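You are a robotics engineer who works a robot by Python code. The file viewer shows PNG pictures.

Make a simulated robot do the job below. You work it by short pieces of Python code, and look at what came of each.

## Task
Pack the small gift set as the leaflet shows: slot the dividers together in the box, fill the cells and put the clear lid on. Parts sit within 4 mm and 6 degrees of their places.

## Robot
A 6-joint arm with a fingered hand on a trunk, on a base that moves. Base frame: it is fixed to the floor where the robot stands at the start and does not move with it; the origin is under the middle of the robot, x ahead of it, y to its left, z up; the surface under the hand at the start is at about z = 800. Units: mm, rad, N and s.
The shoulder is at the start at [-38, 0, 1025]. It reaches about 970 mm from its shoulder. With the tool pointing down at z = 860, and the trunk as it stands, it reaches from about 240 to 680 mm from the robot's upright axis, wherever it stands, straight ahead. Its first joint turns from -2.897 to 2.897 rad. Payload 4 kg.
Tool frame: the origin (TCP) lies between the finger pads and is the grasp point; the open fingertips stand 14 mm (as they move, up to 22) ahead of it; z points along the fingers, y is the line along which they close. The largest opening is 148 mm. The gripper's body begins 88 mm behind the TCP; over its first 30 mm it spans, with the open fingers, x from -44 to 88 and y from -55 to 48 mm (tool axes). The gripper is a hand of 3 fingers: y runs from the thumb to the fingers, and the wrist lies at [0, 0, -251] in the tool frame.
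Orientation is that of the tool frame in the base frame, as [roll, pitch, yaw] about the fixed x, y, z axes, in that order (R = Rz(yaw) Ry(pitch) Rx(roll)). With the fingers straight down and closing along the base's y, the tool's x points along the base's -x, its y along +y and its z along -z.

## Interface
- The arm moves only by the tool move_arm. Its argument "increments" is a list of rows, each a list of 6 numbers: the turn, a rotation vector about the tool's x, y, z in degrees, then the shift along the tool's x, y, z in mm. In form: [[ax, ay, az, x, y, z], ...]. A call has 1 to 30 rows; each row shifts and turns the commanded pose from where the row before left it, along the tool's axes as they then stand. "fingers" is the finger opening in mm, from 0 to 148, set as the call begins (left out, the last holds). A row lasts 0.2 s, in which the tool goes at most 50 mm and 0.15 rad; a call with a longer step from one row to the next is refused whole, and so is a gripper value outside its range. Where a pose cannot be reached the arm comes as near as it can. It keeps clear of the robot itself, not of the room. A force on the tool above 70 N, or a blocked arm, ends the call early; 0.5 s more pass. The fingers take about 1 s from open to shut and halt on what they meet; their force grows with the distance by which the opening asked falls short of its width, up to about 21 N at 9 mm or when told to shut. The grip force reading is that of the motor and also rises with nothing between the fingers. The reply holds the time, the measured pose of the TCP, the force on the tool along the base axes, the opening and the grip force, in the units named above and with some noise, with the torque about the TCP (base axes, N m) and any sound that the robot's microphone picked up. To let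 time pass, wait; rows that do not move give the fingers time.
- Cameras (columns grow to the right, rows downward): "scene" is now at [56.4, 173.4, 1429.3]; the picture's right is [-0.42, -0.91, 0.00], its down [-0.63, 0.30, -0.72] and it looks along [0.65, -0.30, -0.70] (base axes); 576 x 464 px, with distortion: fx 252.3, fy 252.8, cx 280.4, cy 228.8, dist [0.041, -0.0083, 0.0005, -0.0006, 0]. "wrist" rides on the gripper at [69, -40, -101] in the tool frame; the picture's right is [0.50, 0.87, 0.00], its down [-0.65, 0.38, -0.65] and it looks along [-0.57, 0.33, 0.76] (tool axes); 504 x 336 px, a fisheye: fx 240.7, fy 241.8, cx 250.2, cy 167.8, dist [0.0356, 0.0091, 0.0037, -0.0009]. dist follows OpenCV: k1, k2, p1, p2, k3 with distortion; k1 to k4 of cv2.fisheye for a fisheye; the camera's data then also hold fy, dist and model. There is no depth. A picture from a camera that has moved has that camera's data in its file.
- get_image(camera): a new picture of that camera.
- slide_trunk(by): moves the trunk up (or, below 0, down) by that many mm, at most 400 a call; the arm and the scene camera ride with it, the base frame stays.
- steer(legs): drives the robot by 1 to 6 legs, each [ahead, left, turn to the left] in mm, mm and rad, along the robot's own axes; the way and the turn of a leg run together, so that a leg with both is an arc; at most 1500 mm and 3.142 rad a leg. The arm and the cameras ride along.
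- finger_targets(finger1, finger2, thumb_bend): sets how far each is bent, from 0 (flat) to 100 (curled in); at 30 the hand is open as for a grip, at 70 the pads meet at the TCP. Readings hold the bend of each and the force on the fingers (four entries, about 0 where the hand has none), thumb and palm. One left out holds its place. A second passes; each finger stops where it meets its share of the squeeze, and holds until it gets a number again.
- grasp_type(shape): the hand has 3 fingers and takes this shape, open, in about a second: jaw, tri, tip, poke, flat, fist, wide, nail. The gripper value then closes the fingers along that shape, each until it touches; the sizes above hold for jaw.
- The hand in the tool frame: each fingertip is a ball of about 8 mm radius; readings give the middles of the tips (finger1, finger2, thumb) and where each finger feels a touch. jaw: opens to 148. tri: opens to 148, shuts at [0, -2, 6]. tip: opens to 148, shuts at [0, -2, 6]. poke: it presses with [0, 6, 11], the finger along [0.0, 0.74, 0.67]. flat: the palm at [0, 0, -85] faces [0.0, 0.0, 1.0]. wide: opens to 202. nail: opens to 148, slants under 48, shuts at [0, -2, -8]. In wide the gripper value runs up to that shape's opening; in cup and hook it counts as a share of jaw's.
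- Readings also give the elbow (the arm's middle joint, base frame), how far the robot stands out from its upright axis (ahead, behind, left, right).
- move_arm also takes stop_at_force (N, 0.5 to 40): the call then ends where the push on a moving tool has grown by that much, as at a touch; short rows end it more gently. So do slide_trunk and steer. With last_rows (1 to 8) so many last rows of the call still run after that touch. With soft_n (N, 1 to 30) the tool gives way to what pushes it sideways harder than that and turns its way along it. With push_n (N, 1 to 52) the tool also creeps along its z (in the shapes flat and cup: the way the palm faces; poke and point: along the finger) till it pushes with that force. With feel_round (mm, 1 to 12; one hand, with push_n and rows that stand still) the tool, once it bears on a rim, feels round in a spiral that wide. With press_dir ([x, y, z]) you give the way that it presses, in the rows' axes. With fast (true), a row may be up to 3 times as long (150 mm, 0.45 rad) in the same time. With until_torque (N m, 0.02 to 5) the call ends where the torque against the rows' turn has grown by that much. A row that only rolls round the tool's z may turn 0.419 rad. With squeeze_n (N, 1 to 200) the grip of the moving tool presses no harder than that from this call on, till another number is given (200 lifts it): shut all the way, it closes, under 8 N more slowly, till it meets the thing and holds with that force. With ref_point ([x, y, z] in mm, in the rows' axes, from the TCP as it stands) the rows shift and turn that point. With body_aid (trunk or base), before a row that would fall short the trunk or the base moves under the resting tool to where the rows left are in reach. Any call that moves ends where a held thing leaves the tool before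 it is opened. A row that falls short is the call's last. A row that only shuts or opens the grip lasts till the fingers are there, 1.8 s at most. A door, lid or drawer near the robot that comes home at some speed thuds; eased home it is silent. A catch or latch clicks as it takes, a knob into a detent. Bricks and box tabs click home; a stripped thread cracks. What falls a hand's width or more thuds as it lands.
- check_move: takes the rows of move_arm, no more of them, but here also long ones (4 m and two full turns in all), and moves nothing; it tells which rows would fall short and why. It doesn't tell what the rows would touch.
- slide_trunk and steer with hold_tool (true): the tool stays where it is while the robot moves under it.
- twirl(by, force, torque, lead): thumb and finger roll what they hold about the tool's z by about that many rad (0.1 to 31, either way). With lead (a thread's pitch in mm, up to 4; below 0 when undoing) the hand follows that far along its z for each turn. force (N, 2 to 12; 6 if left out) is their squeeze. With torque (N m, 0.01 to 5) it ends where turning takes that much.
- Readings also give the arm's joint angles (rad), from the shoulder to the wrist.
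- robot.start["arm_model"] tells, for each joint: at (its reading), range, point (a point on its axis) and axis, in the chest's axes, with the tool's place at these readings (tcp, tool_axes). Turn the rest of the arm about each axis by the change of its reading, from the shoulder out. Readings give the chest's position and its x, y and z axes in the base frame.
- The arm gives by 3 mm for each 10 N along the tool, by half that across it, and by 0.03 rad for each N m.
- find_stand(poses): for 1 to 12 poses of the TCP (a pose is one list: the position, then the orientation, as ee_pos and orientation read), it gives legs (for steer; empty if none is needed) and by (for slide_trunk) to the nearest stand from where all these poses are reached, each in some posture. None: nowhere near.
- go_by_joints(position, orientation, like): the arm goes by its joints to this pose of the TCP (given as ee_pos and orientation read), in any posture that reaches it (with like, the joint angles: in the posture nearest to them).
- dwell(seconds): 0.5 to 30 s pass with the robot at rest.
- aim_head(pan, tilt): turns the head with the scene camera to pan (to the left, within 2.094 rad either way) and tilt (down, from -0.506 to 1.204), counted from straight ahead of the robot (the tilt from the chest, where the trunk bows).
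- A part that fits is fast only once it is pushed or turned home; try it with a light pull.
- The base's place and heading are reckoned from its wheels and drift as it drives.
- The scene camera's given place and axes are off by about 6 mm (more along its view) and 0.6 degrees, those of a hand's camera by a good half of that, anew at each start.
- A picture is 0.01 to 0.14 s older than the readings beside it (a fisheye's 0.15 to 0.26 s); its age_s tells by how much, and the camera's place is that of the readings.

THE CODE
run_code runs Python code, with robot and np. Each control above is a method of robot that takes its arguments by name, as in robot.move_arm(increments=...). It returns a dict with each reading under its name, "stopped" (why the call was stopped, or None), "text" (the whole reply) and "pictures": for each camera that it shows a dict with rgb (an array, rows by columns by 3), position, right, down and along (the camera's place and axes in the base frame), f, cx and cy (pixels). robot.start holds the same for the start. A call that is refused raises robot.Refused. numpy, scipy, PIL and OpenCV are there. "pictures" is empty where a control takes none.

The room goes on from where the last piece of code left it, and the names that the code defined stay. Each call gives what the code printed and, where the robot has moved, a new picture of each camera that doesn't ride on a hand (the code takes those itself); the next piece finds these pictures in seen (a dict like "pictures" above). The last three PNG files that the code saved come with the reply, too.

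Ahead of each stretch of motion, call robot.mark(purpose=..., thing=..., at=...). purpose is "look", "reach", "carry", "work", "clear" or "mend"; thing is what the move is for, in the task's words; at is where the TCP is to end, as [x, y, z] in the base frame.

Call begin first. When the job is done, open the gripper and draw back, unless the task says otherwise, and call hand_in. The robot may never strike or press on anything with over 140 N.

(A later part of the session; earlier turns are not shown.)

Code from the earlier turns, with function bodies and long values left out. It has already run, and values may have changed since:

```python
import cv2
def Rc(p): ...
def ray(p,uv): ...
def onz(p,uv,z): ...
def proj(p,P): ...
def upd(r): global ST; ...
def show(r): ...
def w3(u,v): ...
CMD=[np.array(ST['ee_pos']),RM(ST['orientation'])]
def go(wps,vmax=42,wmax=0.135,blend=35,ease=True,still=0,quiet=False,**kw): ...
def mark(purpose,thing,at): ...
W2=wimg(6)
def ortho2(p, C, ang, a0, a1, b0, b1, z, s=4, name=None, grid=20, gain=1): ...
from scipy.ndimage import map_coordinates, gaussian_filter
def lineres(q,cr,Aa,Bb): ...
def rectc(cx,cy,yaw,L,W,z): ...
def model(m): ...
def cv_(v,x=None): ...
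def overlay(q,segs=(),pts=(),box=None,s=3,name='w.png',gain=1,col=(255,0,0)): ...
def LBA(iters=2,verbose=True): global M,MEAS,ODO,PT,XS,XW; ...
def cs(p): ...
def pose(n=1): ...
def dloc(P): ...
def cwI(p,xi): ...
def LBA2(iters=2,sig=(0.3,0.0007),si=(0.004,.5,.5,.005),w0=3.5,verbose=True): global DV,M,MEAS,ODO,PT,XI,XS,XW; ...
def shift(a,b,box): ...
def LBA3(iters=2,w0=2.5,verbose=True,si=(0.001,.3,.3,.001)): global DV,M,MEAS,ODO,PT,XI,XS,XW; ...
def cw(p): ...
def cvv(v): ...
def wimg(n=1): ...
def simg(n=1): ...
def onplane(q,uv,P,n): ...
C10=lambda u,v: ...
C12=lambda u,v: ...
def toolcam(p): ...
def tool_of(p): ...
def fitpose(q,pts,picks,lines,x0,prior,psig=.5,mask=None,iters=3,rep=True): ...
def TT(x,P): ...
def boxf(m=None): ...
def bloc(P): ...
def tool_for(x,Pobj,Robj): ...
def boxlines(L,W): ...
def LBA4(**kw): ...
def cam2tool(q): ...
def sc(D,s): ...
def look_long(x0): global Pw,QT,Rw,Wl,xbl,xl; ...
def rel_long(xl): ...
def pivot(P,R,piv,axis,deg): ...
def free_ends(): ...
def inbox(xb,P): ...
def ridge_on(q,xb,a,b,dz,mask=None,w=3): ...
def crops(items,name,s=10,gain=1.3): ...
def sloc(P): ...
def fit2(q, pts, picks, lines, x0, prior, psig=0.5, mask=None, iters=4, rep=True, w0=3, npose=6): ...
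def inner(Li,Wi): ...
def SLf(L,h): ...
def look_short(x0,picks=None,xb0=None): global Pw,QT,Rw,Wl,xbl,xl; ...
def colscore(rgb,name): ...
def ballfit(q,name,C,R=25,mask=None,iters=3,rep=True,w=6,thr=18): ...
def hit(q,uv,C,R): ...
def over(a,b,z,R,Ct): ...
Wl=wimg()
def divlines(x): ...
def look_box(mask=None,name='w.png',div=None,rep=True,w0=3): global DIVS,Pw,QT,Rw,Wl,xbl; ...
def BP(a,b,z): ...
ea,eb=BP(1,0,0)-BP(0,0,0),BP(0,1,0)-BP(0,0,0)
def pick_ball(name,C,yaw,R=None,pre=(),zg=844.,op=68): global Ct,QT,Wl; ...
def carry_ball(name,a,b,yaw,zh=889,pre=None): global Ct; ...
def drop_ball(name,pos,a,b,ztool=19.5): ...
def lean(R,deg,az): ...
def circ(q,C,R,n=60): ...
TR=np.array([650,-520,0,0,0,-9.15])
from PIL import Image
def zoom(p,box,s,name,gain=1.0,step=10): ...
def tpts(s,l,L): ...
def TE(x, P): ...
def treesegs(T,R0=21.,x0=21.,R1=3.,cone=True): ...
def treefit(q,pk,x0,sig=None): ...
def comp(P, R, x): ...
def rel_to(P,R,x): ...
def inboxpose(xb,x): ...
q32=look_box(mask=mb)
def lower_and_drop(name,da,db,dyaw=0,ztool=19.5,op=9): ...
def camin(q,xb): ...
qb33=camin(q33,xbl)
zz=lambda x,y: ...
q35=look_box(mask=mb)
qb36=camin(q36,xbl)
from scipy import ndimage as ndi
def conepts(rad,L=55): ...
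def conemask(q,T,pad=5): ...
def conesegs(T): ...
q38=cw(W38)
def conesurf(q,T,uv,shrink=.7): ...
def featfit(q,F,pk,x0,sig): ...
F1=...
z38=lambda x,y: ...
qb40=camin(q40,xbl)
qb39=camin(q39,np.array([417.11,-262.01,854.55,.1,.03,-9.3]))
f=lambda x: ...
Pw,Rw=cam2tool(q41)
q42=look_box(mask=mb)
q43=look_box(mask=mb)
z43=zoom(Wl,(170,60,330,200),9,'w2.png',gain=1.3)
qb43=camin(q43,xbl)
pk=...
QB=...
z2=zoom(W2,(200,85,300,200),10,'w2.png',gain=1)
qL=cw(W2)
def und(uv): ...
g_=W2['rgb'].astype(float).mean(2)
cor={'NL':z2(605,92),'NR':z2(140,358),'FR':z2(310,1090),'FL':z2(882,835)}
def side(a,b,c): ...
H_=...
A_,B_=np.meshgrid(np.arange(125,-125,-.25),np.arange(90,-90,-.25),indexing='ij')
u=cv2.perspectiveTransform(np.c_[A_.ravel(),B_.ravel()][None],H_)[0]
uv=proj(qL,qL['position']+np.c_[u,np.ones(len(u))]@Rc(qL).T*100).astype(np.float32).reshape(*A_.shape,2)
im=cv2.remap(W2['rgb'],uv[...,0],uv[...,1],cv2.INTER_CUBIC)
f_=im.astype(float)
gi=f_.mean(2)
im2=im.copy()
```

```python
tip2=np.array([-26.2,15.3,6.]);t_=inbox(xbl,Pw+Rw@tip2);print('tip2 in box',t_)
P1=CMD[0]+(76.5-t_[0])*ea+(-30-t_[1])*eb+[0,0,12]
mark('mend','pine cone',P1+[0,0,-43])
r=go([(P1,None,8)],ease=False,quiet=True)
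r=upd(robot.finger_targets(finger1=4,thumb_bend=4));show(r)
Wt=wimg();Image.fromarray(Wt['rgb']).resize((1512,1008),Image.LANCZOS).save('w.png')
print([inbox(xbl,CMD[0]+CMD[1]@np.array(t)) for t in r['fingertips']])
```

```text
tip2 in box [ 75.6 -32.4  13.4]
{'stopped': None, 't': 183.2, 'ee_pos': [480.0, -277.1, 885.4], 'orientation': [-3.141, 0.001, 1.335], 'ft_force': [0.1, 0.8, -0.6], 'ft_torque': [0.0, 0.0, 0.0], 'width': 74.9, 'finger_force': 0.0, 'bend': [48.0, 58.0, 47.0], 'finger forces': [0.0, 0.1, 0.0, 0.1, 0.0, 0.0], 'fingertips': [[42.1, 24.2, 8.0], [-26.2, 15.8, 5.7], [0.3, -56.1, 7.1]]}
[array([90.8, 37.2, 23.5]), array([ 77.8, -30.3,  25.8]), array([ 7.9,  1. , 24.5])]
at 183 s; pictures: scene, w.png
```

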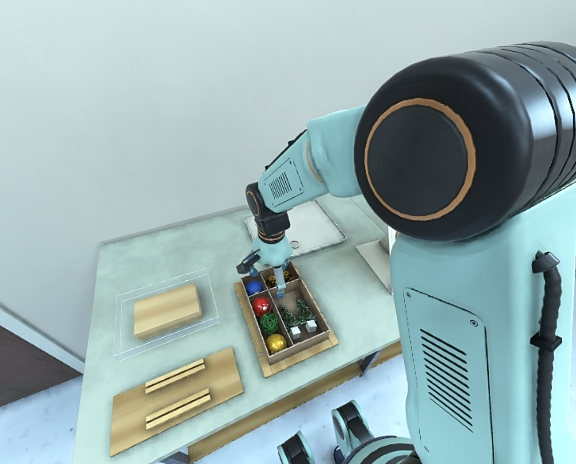

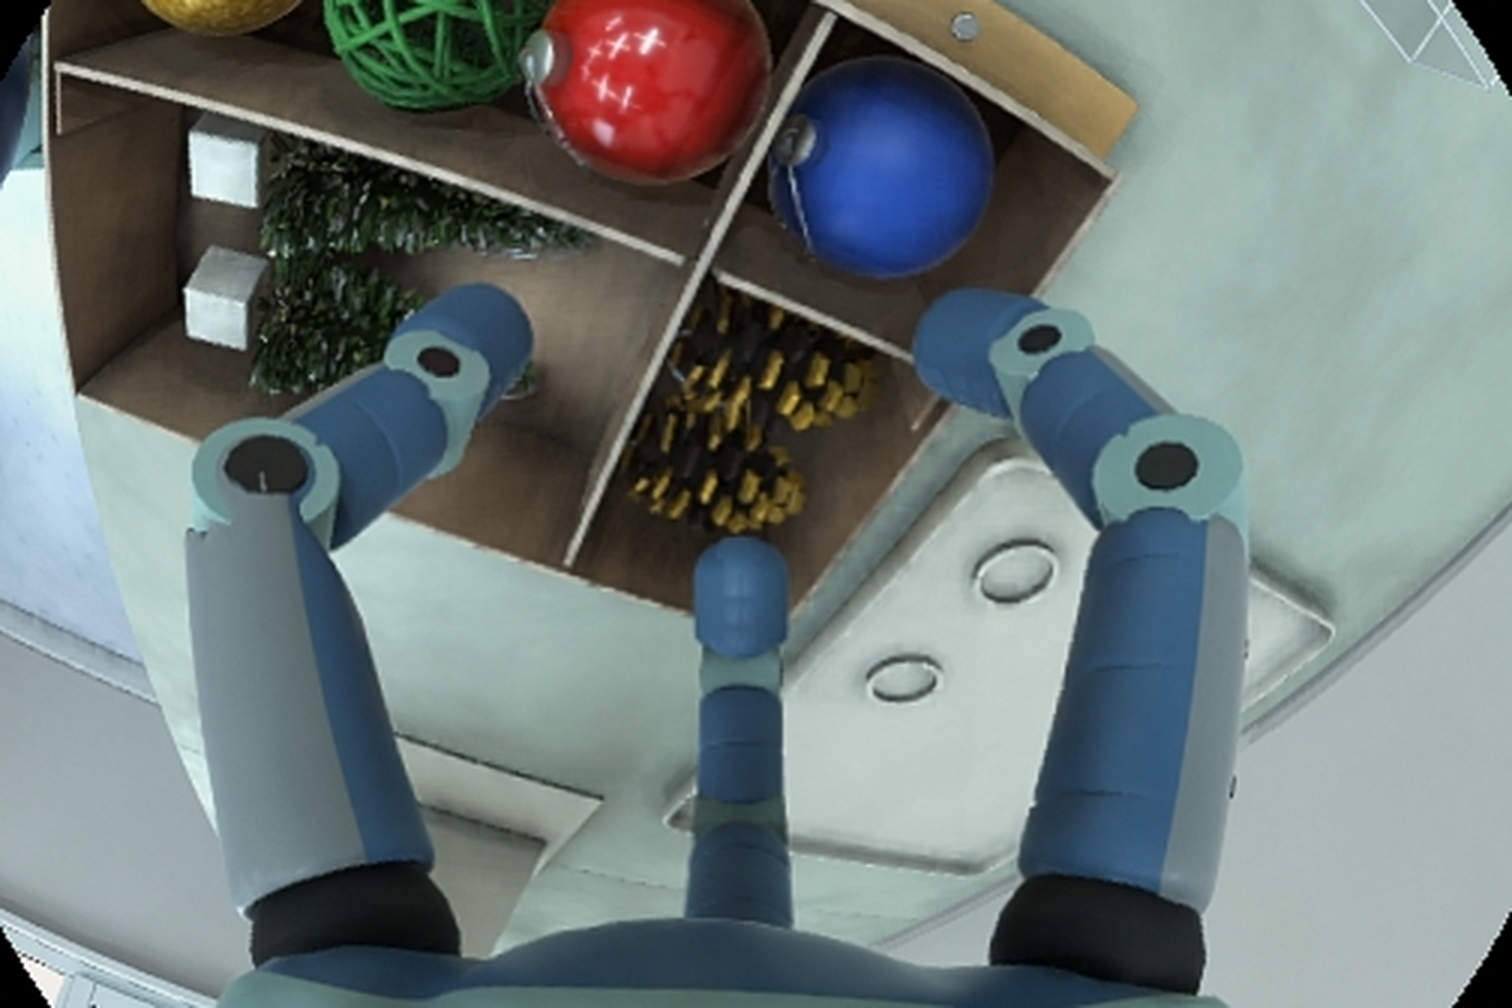

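```python
r=robot.get_image(camera='wrist');print(r['text'][:1500])
Image.fromarray(r['pictures']['wrist']['rgb']).resize((1512,1008),Image.LANCZOS).save('w.png')
```

```text
taken
at 183 s; pictures: w.png
```

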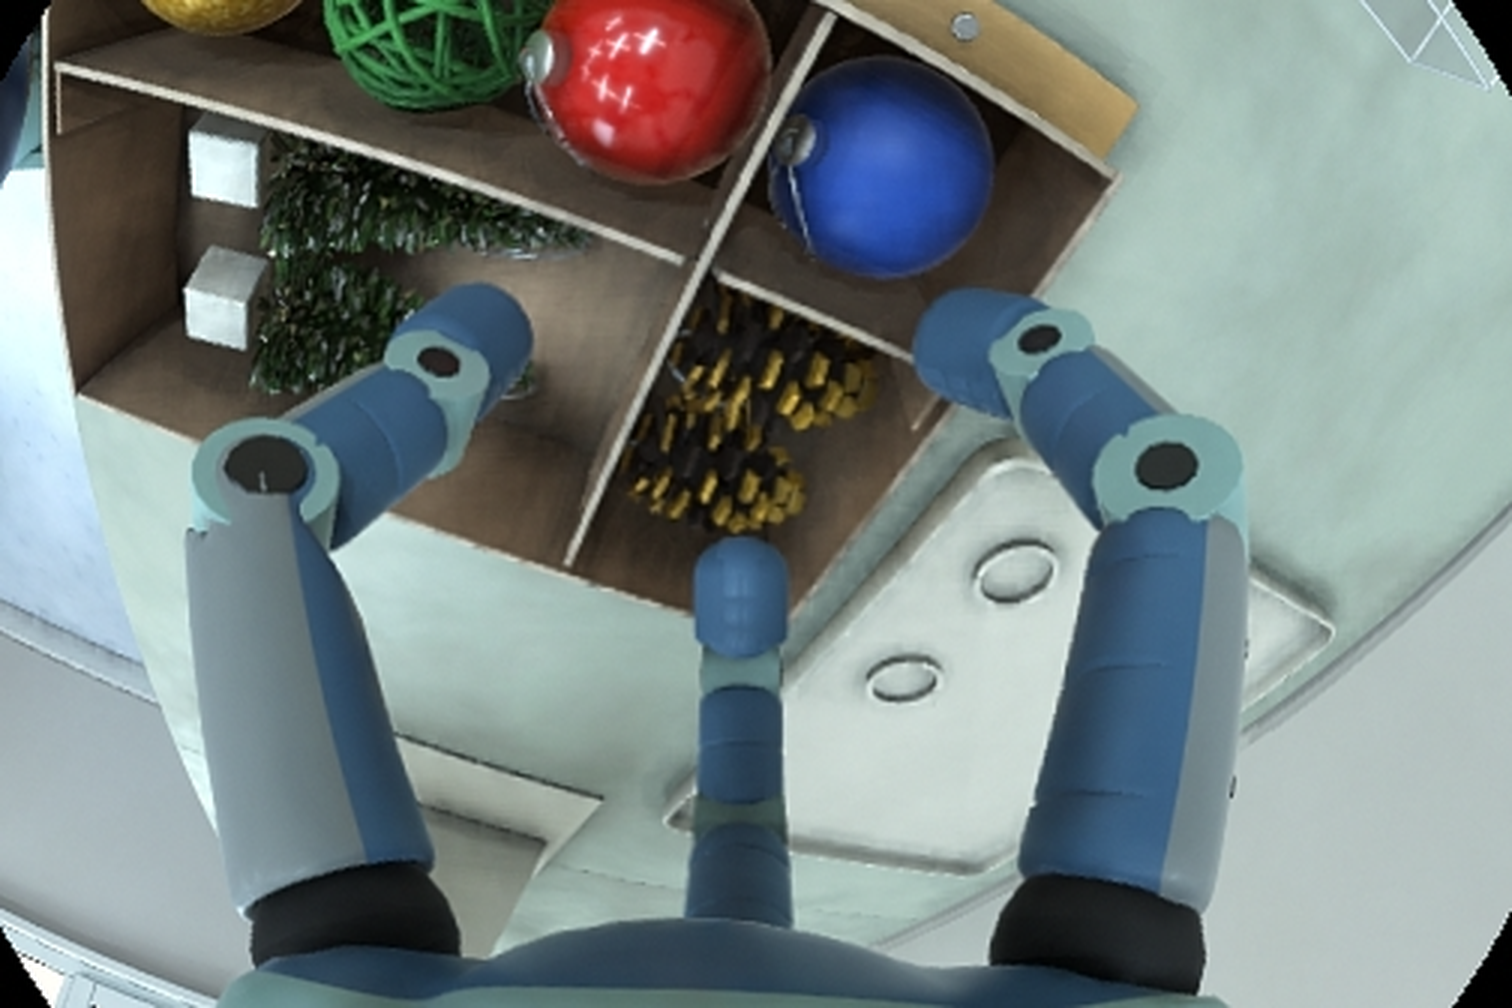

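```python
r=go([],still=4,squeeze_n=200)
Wt=wimg();Image.fromarray(Wt['rgb']).resize((1512,1008),Image.LANCZOS).save('w.png')
print([inbox(xbl,CMD[0]+CMD[1]@np.array(t)) for t in r['fingertips']])
```

```text
{'stopped': None, 't': 184.5, 'ee_pos': [480.0, -277.1, 885.4], 'orientation': [-3.141, 0.001, 1.335], 'ft_force': [0.0, -0.1, 0.9], 'ft_torque': [0.03, 0.01, 0.01], 'width': 155.2, 'finger_force': 0.1, 'bend': [16.0, 58.0, 32.0], 'finger forces': [0.1, 0.0, 0.0, 0.0, 0.1, 0.0], 'fingertips': [[85.2, 48.7, -5.5], [-26.2, 15.8, 5.7], [-0.1, -98.8, -3.7]]}
[array([118.2,  78.6,  37. ]), array([ 77.8, -30.3,  25.8]), array([-34.7,   3.4,  35.3])]
at 184 s; pictures: scene, w.png
```

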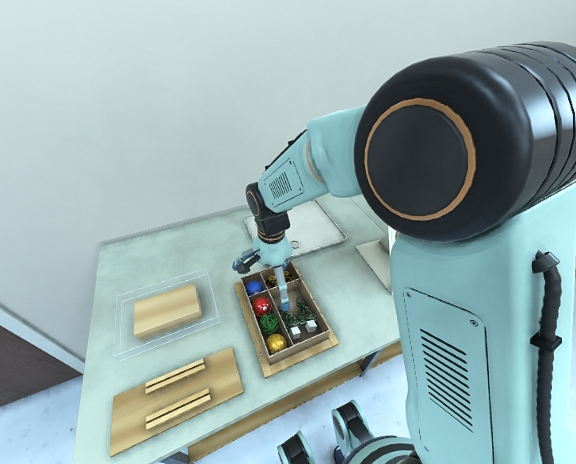

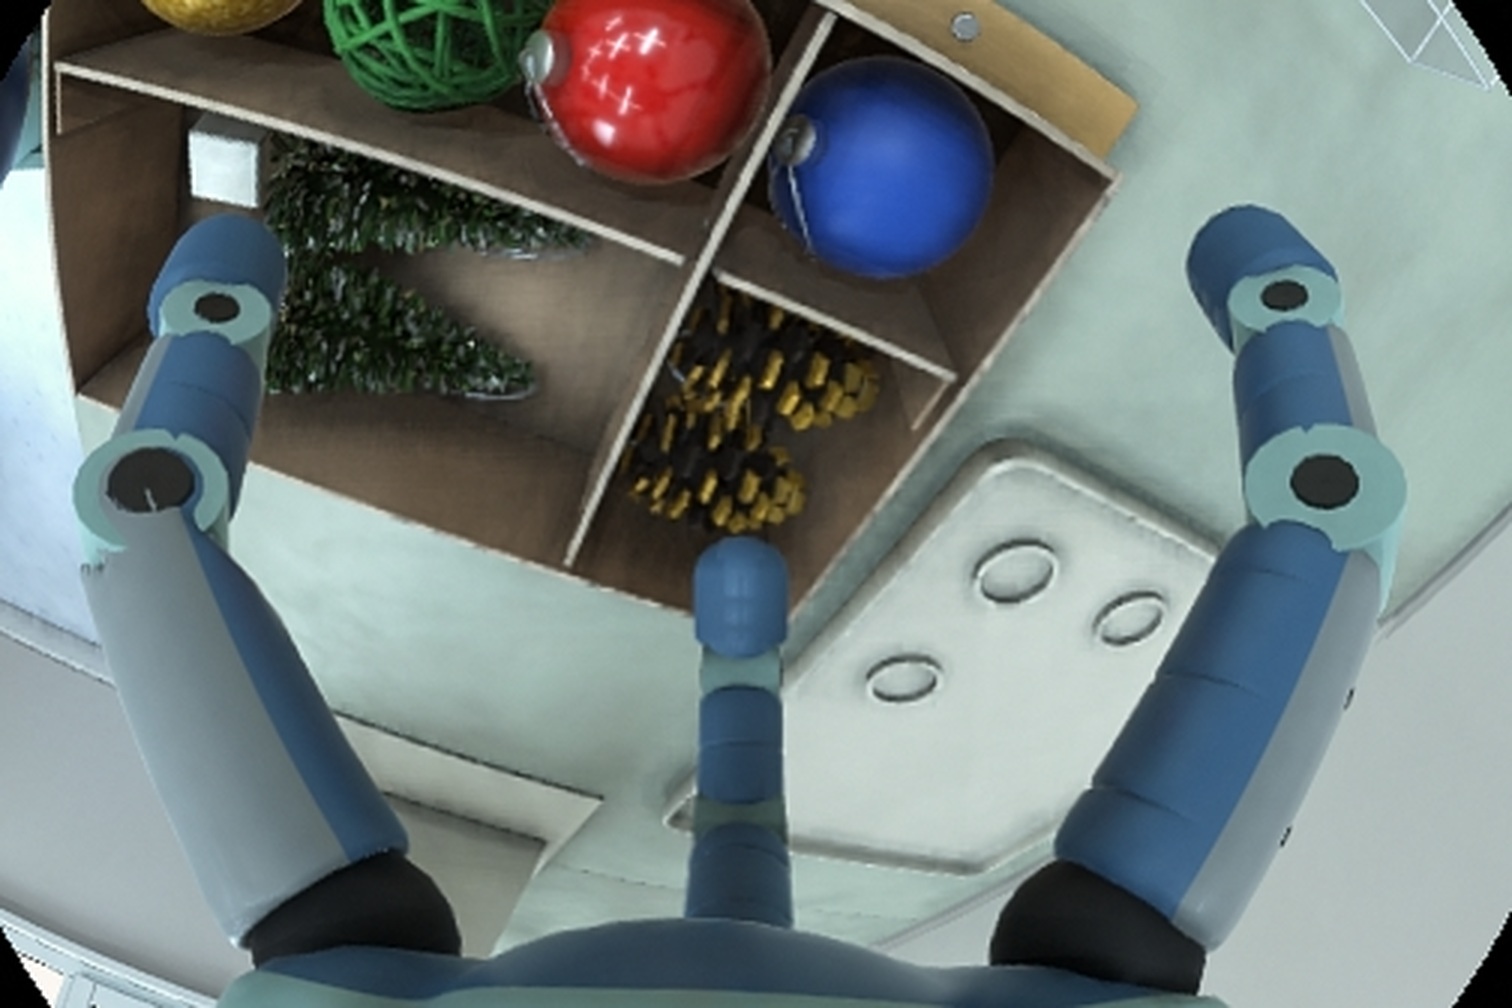

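```python
R0_=CMD[1].copy();azf=np.degrees(np.arctan2(*(R0_@tip2)[[1,0]]));print(azf)
Rn=lean(R0_,10,azf+180)
def tipto(a,b,z,R): return BP(a,b,854+z)+OFF-R@tip2
OFF=(CMD[0]+CMD[1]@tip2)-BP(76.5,-30,854+25.4);print(OFF)
r=go([(tipto(76.5,-30,4,Rn),Rn,8)],still=2)
print([inbox(xbl,CMD[0]+CMD[1]@np.array(t)) for t in r['fingertips']])
mN=np.zeros((336,504),bool);mN[175:,225:270]=True;mN[280:]=True
poly_=np.array([[(10,60),(110,60),(100,190),(160,290),(160,336),(0,336)],[(385,55),(504,55),(504,336),(330,336),(345,270),(400,170)]])
t_=np.zeros((336,504),np.uint8);cv2.fillPoly(t_,poly_.astype(np.int32),1);mN|=t_>0
q44=look_box(mask=mN);print('tip2',inbox(xbl,Pw+Rw@tip2))
```

```text
-72.72100603858011
[0.8 0.5 0.1]
{'stopped': None, 't': 185.8, 'ee_pos': [480.7, -277.6, 868.6], 'orientation': [-3.054, -0.147, 1.329], 'ft_force': [0.4, 1.0, -0.5], 'ft_torque': [0.04, 0.02, 0.01], 'width': 175.0, 'finger_force': 0.1, 'bend': [5.0, 58.0, 11.0], 'finger forces': [0.0, 0.1, 0.0, 0.0, 0.1, 0.0], 'fingertips': [[94.6, 55.0, -10.5], [-26.2, 15.8, 5.7], [0.3, -110.2, -11.9]]}
[array([127. ,  83.8,  35. ]), array([ 77.8, -30.4,   4.3]), array([-44.1,   0.7,  36.8])]
pose [416.71, -263.28, 854.94, -0.14, -0.3, -9.15, 19.2, 1.1, 46.12, -0.5] sd [0.22, 0.18, 0.09, 0.18, 0.16, 0.11, 0.16, 0.11, 0.21, 0.13]
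   [(0, 57, 0.0, 0.06), (1, 94, 0.0, 0.12), (2, 66, -0.05, 0.12), (3, 28, 0.0, 0.08), (4, 100, 0.08, 0.1), (5, 101, -0.0, 0.07), (6, 38, 0.1, 0.12), (7, 38, 0.0, 0.11), (8, 105, -0.1, 0.16), (9, 105, 0.1, 0.08)]
tool in box [65.1 -4.4 14.5] cmd in box [64.5 -4.2 14. ] dividers [19.2  1.1 46.1 -0.5]
tip2 [ 77.7 -30.4   3.3]
at 186 s; pictures: scene, w.png
```

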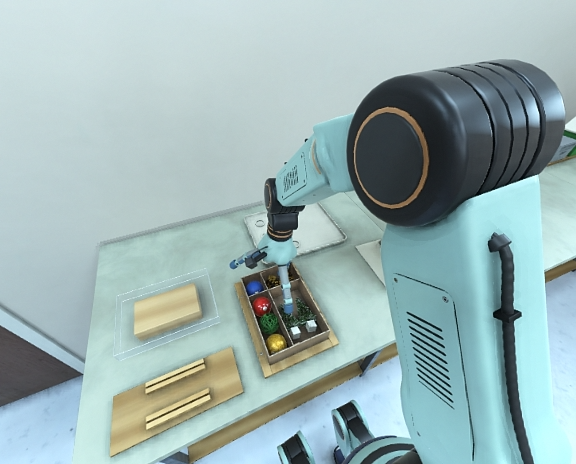

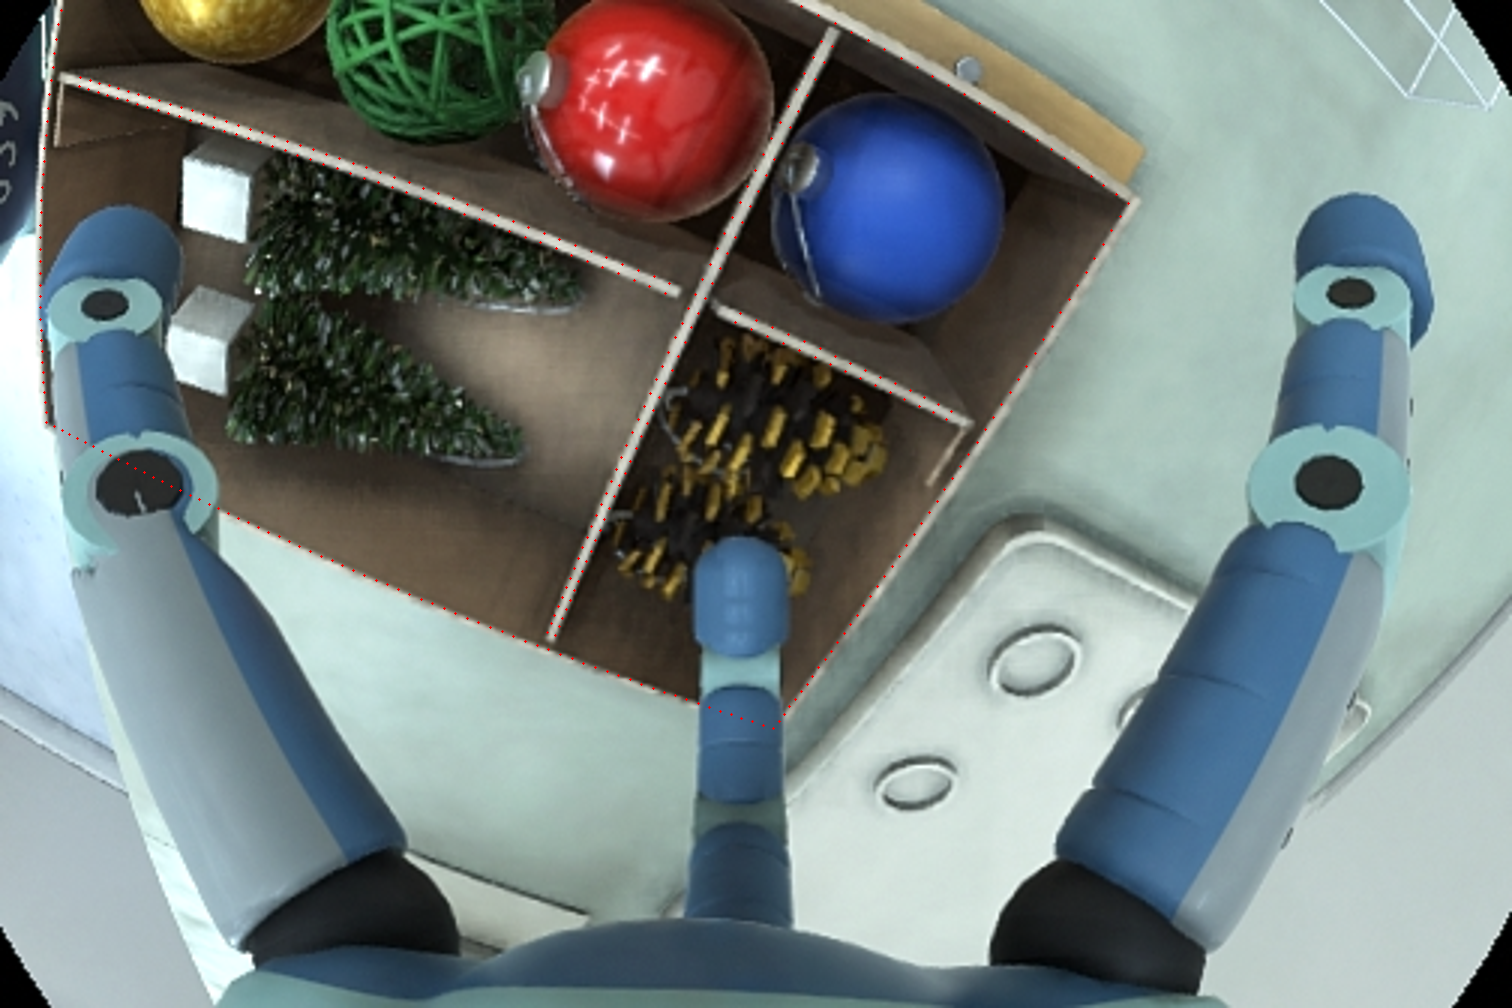

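```python
Pq=CMD[0].copy();t0=inbox(xbl,Pw+Rw@tip2)
def tp(a,b,z): return Pq+(a-t0[0])*ea+(b-t0[1])*eb+[0,0,z-t0[2]]
mark('mend','pine cone',tp(77,-30,-20))
r=go([(tp(77,-30,-10),None,4.5),(tp(77,-30,-21),None,1.6)],blend=0,ease=False,stop_at_force=1.2)
print(r['text'][:400]);print(r.get('touch'),CMD[0]-Pq)
r=go([],still=1,quiet=True);print(r['ee_pos'],r['ft_force'],r['finger forces'],r.get('touch'),r['fingertips'])
q45=look_box(mask=mN);print('tip2',inbox(xbl,Pw+Rw@tip2));W45=Wl
z45=zoom(Wl,(180,100,340,240),9,'w2.png',gain=1.4)
```

```text
{'stopped': None, 't': 188.1, 'ee_pos': [478.8, -276.5, 842.9], 'orientation': [-3.054, -0.147, 1.329], 'ft_force': [0.6, 0.0, 0.0], 'ft_torque': [0.03, 0.03, -0.04], 'width': 175.0, 'finger_force': 0.0, 'bend': [5.0, 58.0, 11.0], 'finger forces': [0.0, 0.1, 0.0, 0.0, 0.0, 0.0], 'fingertips': [[94.6, 55.0, -10.5], [-26.2, 15.8, 5.7], [0.3, -110.2, -11.9]]}
t: 188.1
ee_pos: [478.8, -276.5, 842.9]
orientation: [-3.054, -0.147, 1.329]
ft_force: [0.6, 0.0, 0.0]
ft_torque: [0.03, 0.03, -0.04]
width: 175.0
finger_force: 0.0
shape: fingers
bend: [5.0, 58.0, 11.0]
finger forces: [0.0, 0.1, 0.0, 0.0, 0.0, 0.0]
fingertips: [[94.6, 55.0, -10.5], [-26.2, 15.8, 5.7], [0.3, -110.2, -11.9]]
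joint angles: [0.012, 0.326, 0.0, 1.93, 0.222, 0.782, -0.059]
elbow: [242.
None [ -0.6   0.5 -24.3]
[478.7, -276.5, 842.9] [0.4, 0.5, 0.1] [0.0, 0.1, 0.0, 0.0, 0.0, 0.1] None [[94.6, 55.0, -10.5], [-26.2, 15.8, 5.7], [0.3, -110.2, -11.9]]
pose [416.49, -262.1, 852.93, 0.08, -0.01, -9.19, 19.25, 1.08, 46.38, -0.47] sd [0.2, 0.17, 0.2, 0.18, 0.15, 0.12, 0.17, 0.12, 0.19, 0.12]
   [(0, 61, -0.0, 0.06), (1, 101, -0.0, 0.15), (2, 57, -0.0, 0.08), (4, 90, 0.04, 0.09), (5, 98, -0.08, 0.07), (6, 44, 0.1, 0.1), (7, 44, -0.0, 0.09), (8, 120, -0.1, 0.11), (9, 119, 0.09, 0.1)]
tool in box [ 63.7  -3.4 -10.1] cmd in box [64.2 -4.9 -8. ] dividers [19.3  1.1 46.4 -0.5]
tip2 [ 76.3 -29.4 -21.1]
at 189 s; pictures: scene, w.png, w2.png
```

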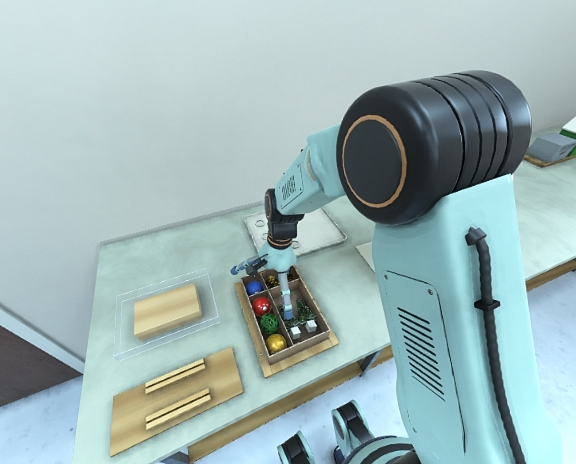

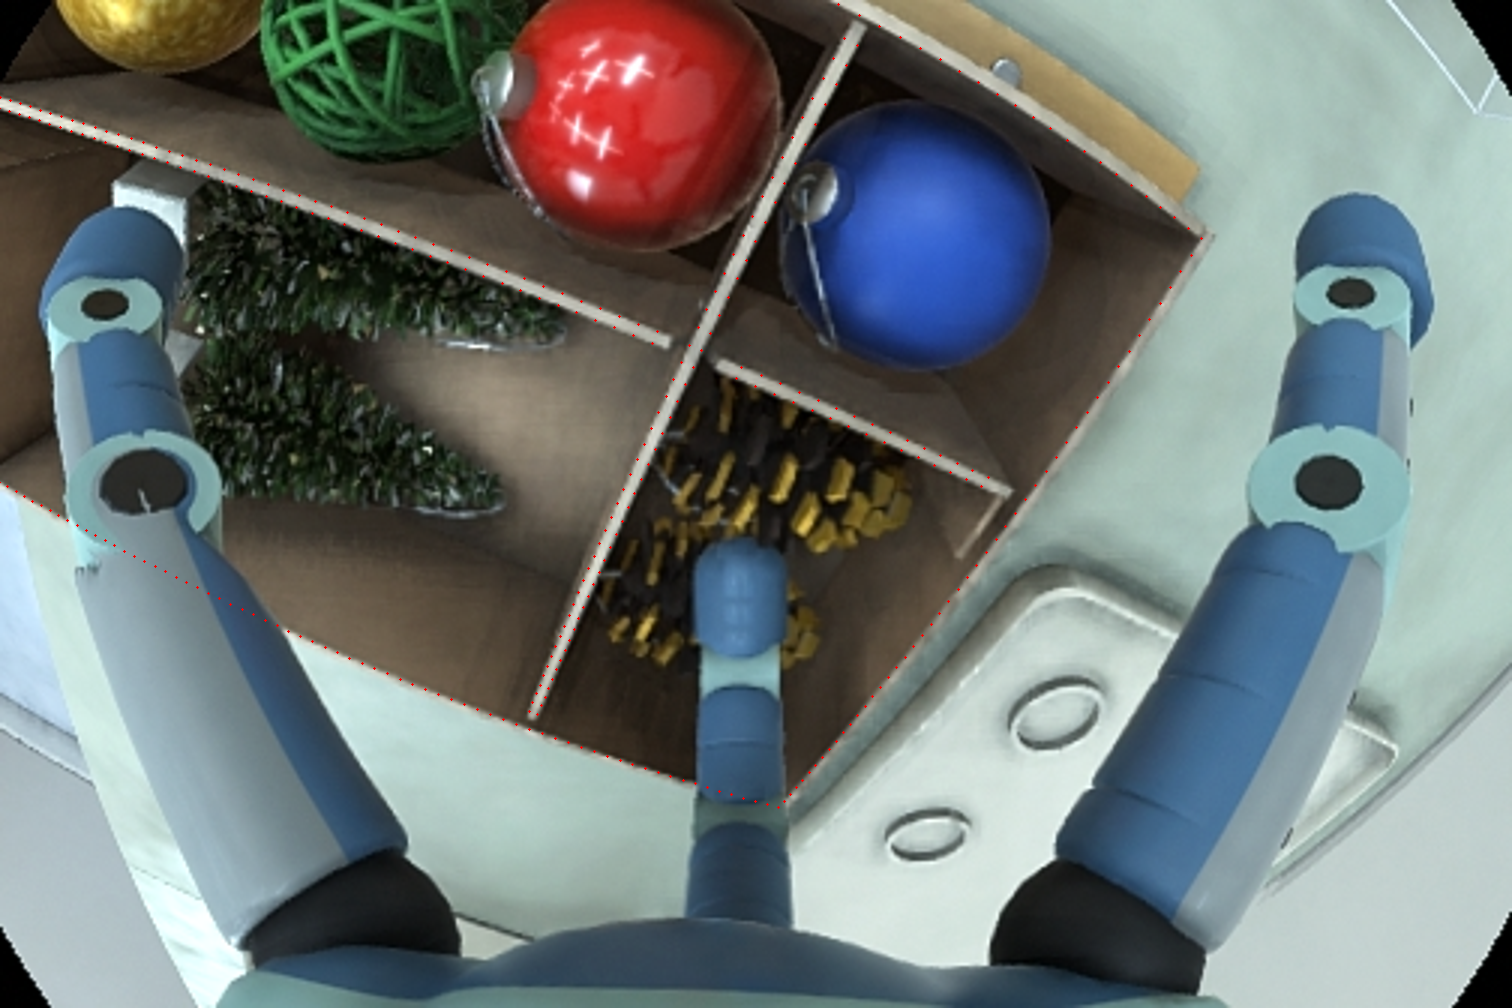

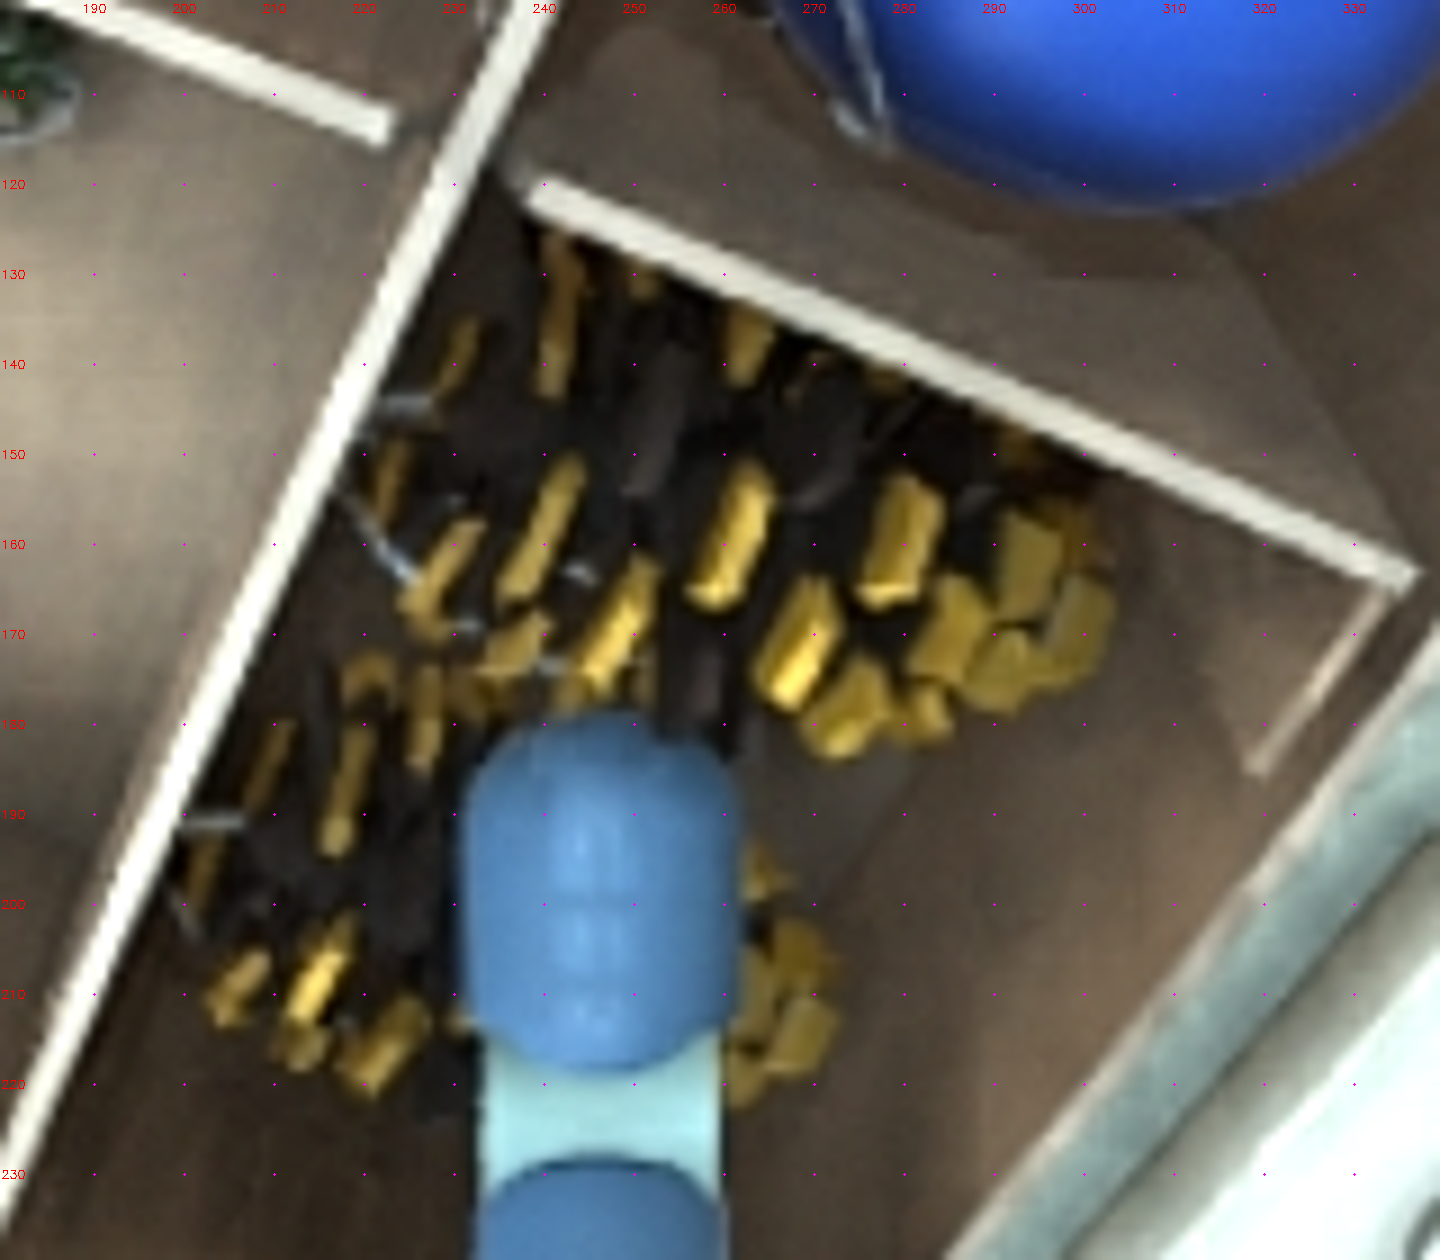

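```python
qb45=camin(q45,xbl)
pkB={k:z45(*v) for k,v in dict(A=(558,315),B=(543,527),C=(735,535),D=(905,540),F=(448,565),G=(622,625),H=(800,645)).items()}
KB=featfit(qb45,F1,pkB,[80,-9,-37,0,0,2],[4,4,.5,12,5,8])
pkA={k:z45(*v) for k,v in dict(A=(348,790),B=(325,970),F=(238,987),G=(387,1045),I=(797,1035)).items()}
KA2=featfit(qb45,F1,pkA,[81,-50,-37,0,0,1],[4,4,.5,12,5,8])
```

```text
fit [ 82.   -7.2 -37.1   2.   -3.3   4.7] res [ 0.3  0.7 -0.4 -0.2 -0.1  0.1  0.4 -0.1 -0.2 -0.3 -1.5  1.1  0.7 -0.4]
fit [ 80.6 -49.3 -37.    0.2   3.7  -0.3] res [-0.3 -0.   0.2 -0.2  0.2 -0.3 -0.1  0.9 -0.  -0. ]
at 189 s; pictures: none, as the robot has not moved
```

```python
for nm_,a_,b_ in (('B',(437,405),(1078,622)),('A',(247,823),(803,1033))):
    p0=onz(qb45,z45(*a_),-37)[0];p1=onz(qb45,z45(*b_),-33)[0];print(nm_,p0,p1,np.degrees(np.arctan2(p1[1]-p0[1],p1[0]-p0[0])))
zt_=lambda x,y:((x+.5)/8-.5+240,(y+.5)/8-.5+0)
p0=onz(q38,zt_(250,305),817.8)[0];p1=onz(q38,zt_(945,735),821.8)[0];print('tray',inbox(TR,p0),inbox(TR,p1),np.degrees(np.arctan2(p1[1]-p0[1],p1[0]-p0[0]))+189.15-360)
ims=[ortho2(camin(q_,x_),np.zeros(2),0,40,115,-80,25,-33,7,None,10,1.7) for q_,x_ in ((q44,np.array([416.71,-263.28,854.94,-.14,-.3,-9.15])),(q45,xbl))]
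Image.fromarray(np.hstack(ims)).save('o1.png')
```

```text
B [ 54.5 -10.9 -37. ] [103.7  -4.6 -33. ] 7.303805181760205
A [ 54.9 -52.1 -37. ] [104.1 -49.2 -33. ] 3.371757152251772
tray [-44.5 -49.1 817.8] [-95.7 -51.5 821.8] 2.6312648959280978
at 189 s; pictures: o1.png
```

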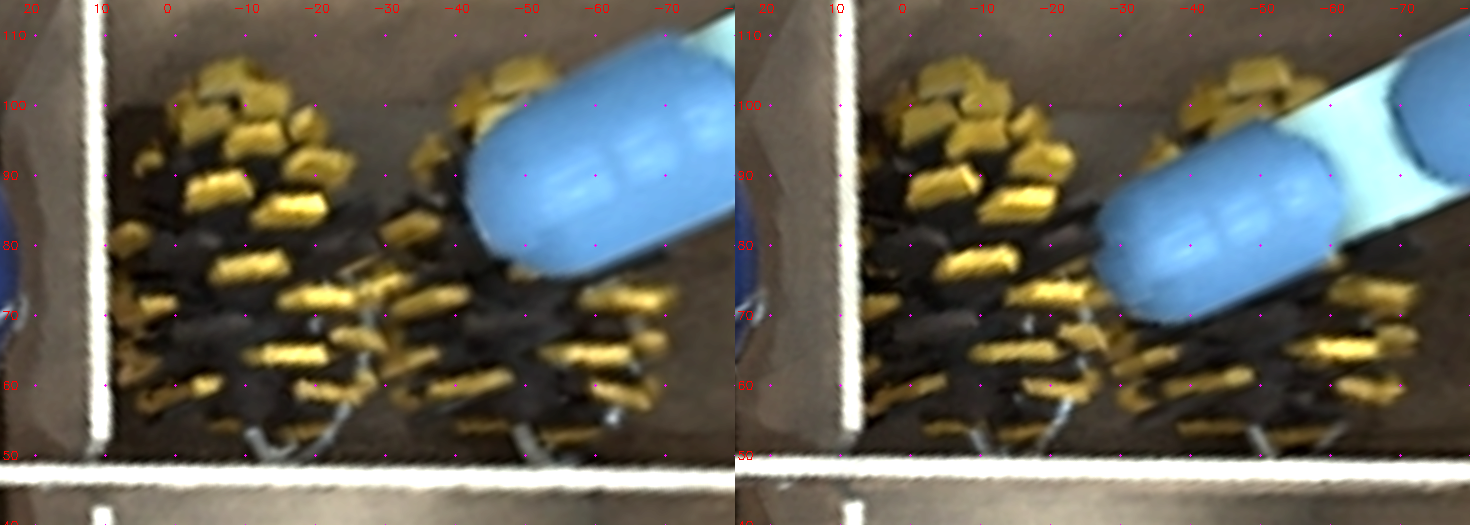

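```python
Pq=CMD[0].copy();t0=inbox(xbl,Pw+Rw@tip2)
mark('mend','pine cone',tp(65,-26.8,-21))
r=go([(tp(67.5,-29.6,-21.1),None,3),(tp(65,-26.8,-21.1),None,1.3)],blend=0,ease=False,still=2,stop_at_force=2);print(r.get('touch'))
q46=look_box(mask=mN);print('tip2',inbox(xbl,Pw+Rw@tip2));W46=Wl;qb46=camin(q46,xbl)
z46=zoom(Wl,(190,100,350,240),9,'w2.png',gain=1.4)
ims=[ortho2(q_,np.zeros(2),0,40,115,-80,25,-33,7,None,10,1.7) for q_ in (qb45,qb46)]
Image.fromarray(np.hstack(ims)).save('o1.png')
```

```text
{'stopped': None, 't': 191.4, 'ee_pos': [468.6, -273.8, 844.2], 'orientation': [-3.054, -0.147, 1.329], 'ft_force': [0.1, 1.1, 0.0], 'ft_torque': [0.0, -0.03, 0.01], 'width': 175.0, 'finger_force': 0.0, 'bend': [5.0, 58.0, 11.0], 'finger forces': [0.0, 0.2, 0.0, 0.1, 0.1, 0.0], 'fingertips': [[94.6, 55.0, -10.5], [-26.2, 15.8, 5.7], [0.3, -110.2, -11.9]]}
None
pose [417.26, -263.07, 854.36, 0.04, -0.09, -9.23, 19.25, 1.03, 46.37, -0.47] sd [0.24, 0.14, 0.19, 0.16, 0.17, 0.12, 0.14, 0.13, 0.22, 0.12]
   [(0, 66, -0.0, 0.05), (1, 96, 0.0, 0.14), (2, 55, 0.01, 0.1), (4, 93, 0.09, 0.1), (5, 99, -0.09, 0.09), (6, 41, 0.1, 0.11), (7, 41, -0.1, 0.09), (8, 116, -0.1, 0.11), (9, 111, 0.1, 0.09)]
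tool in box [ 52.7  -1.5 -10.3] cmd in box [52.  -1.5 -9.4] dividers [19.2  1.  46.4 -0.5]
tip2 [ 65.2 -27.5 -21.3]
at 192 s; pictures: scene, w.png, w2.png, o1.png
```

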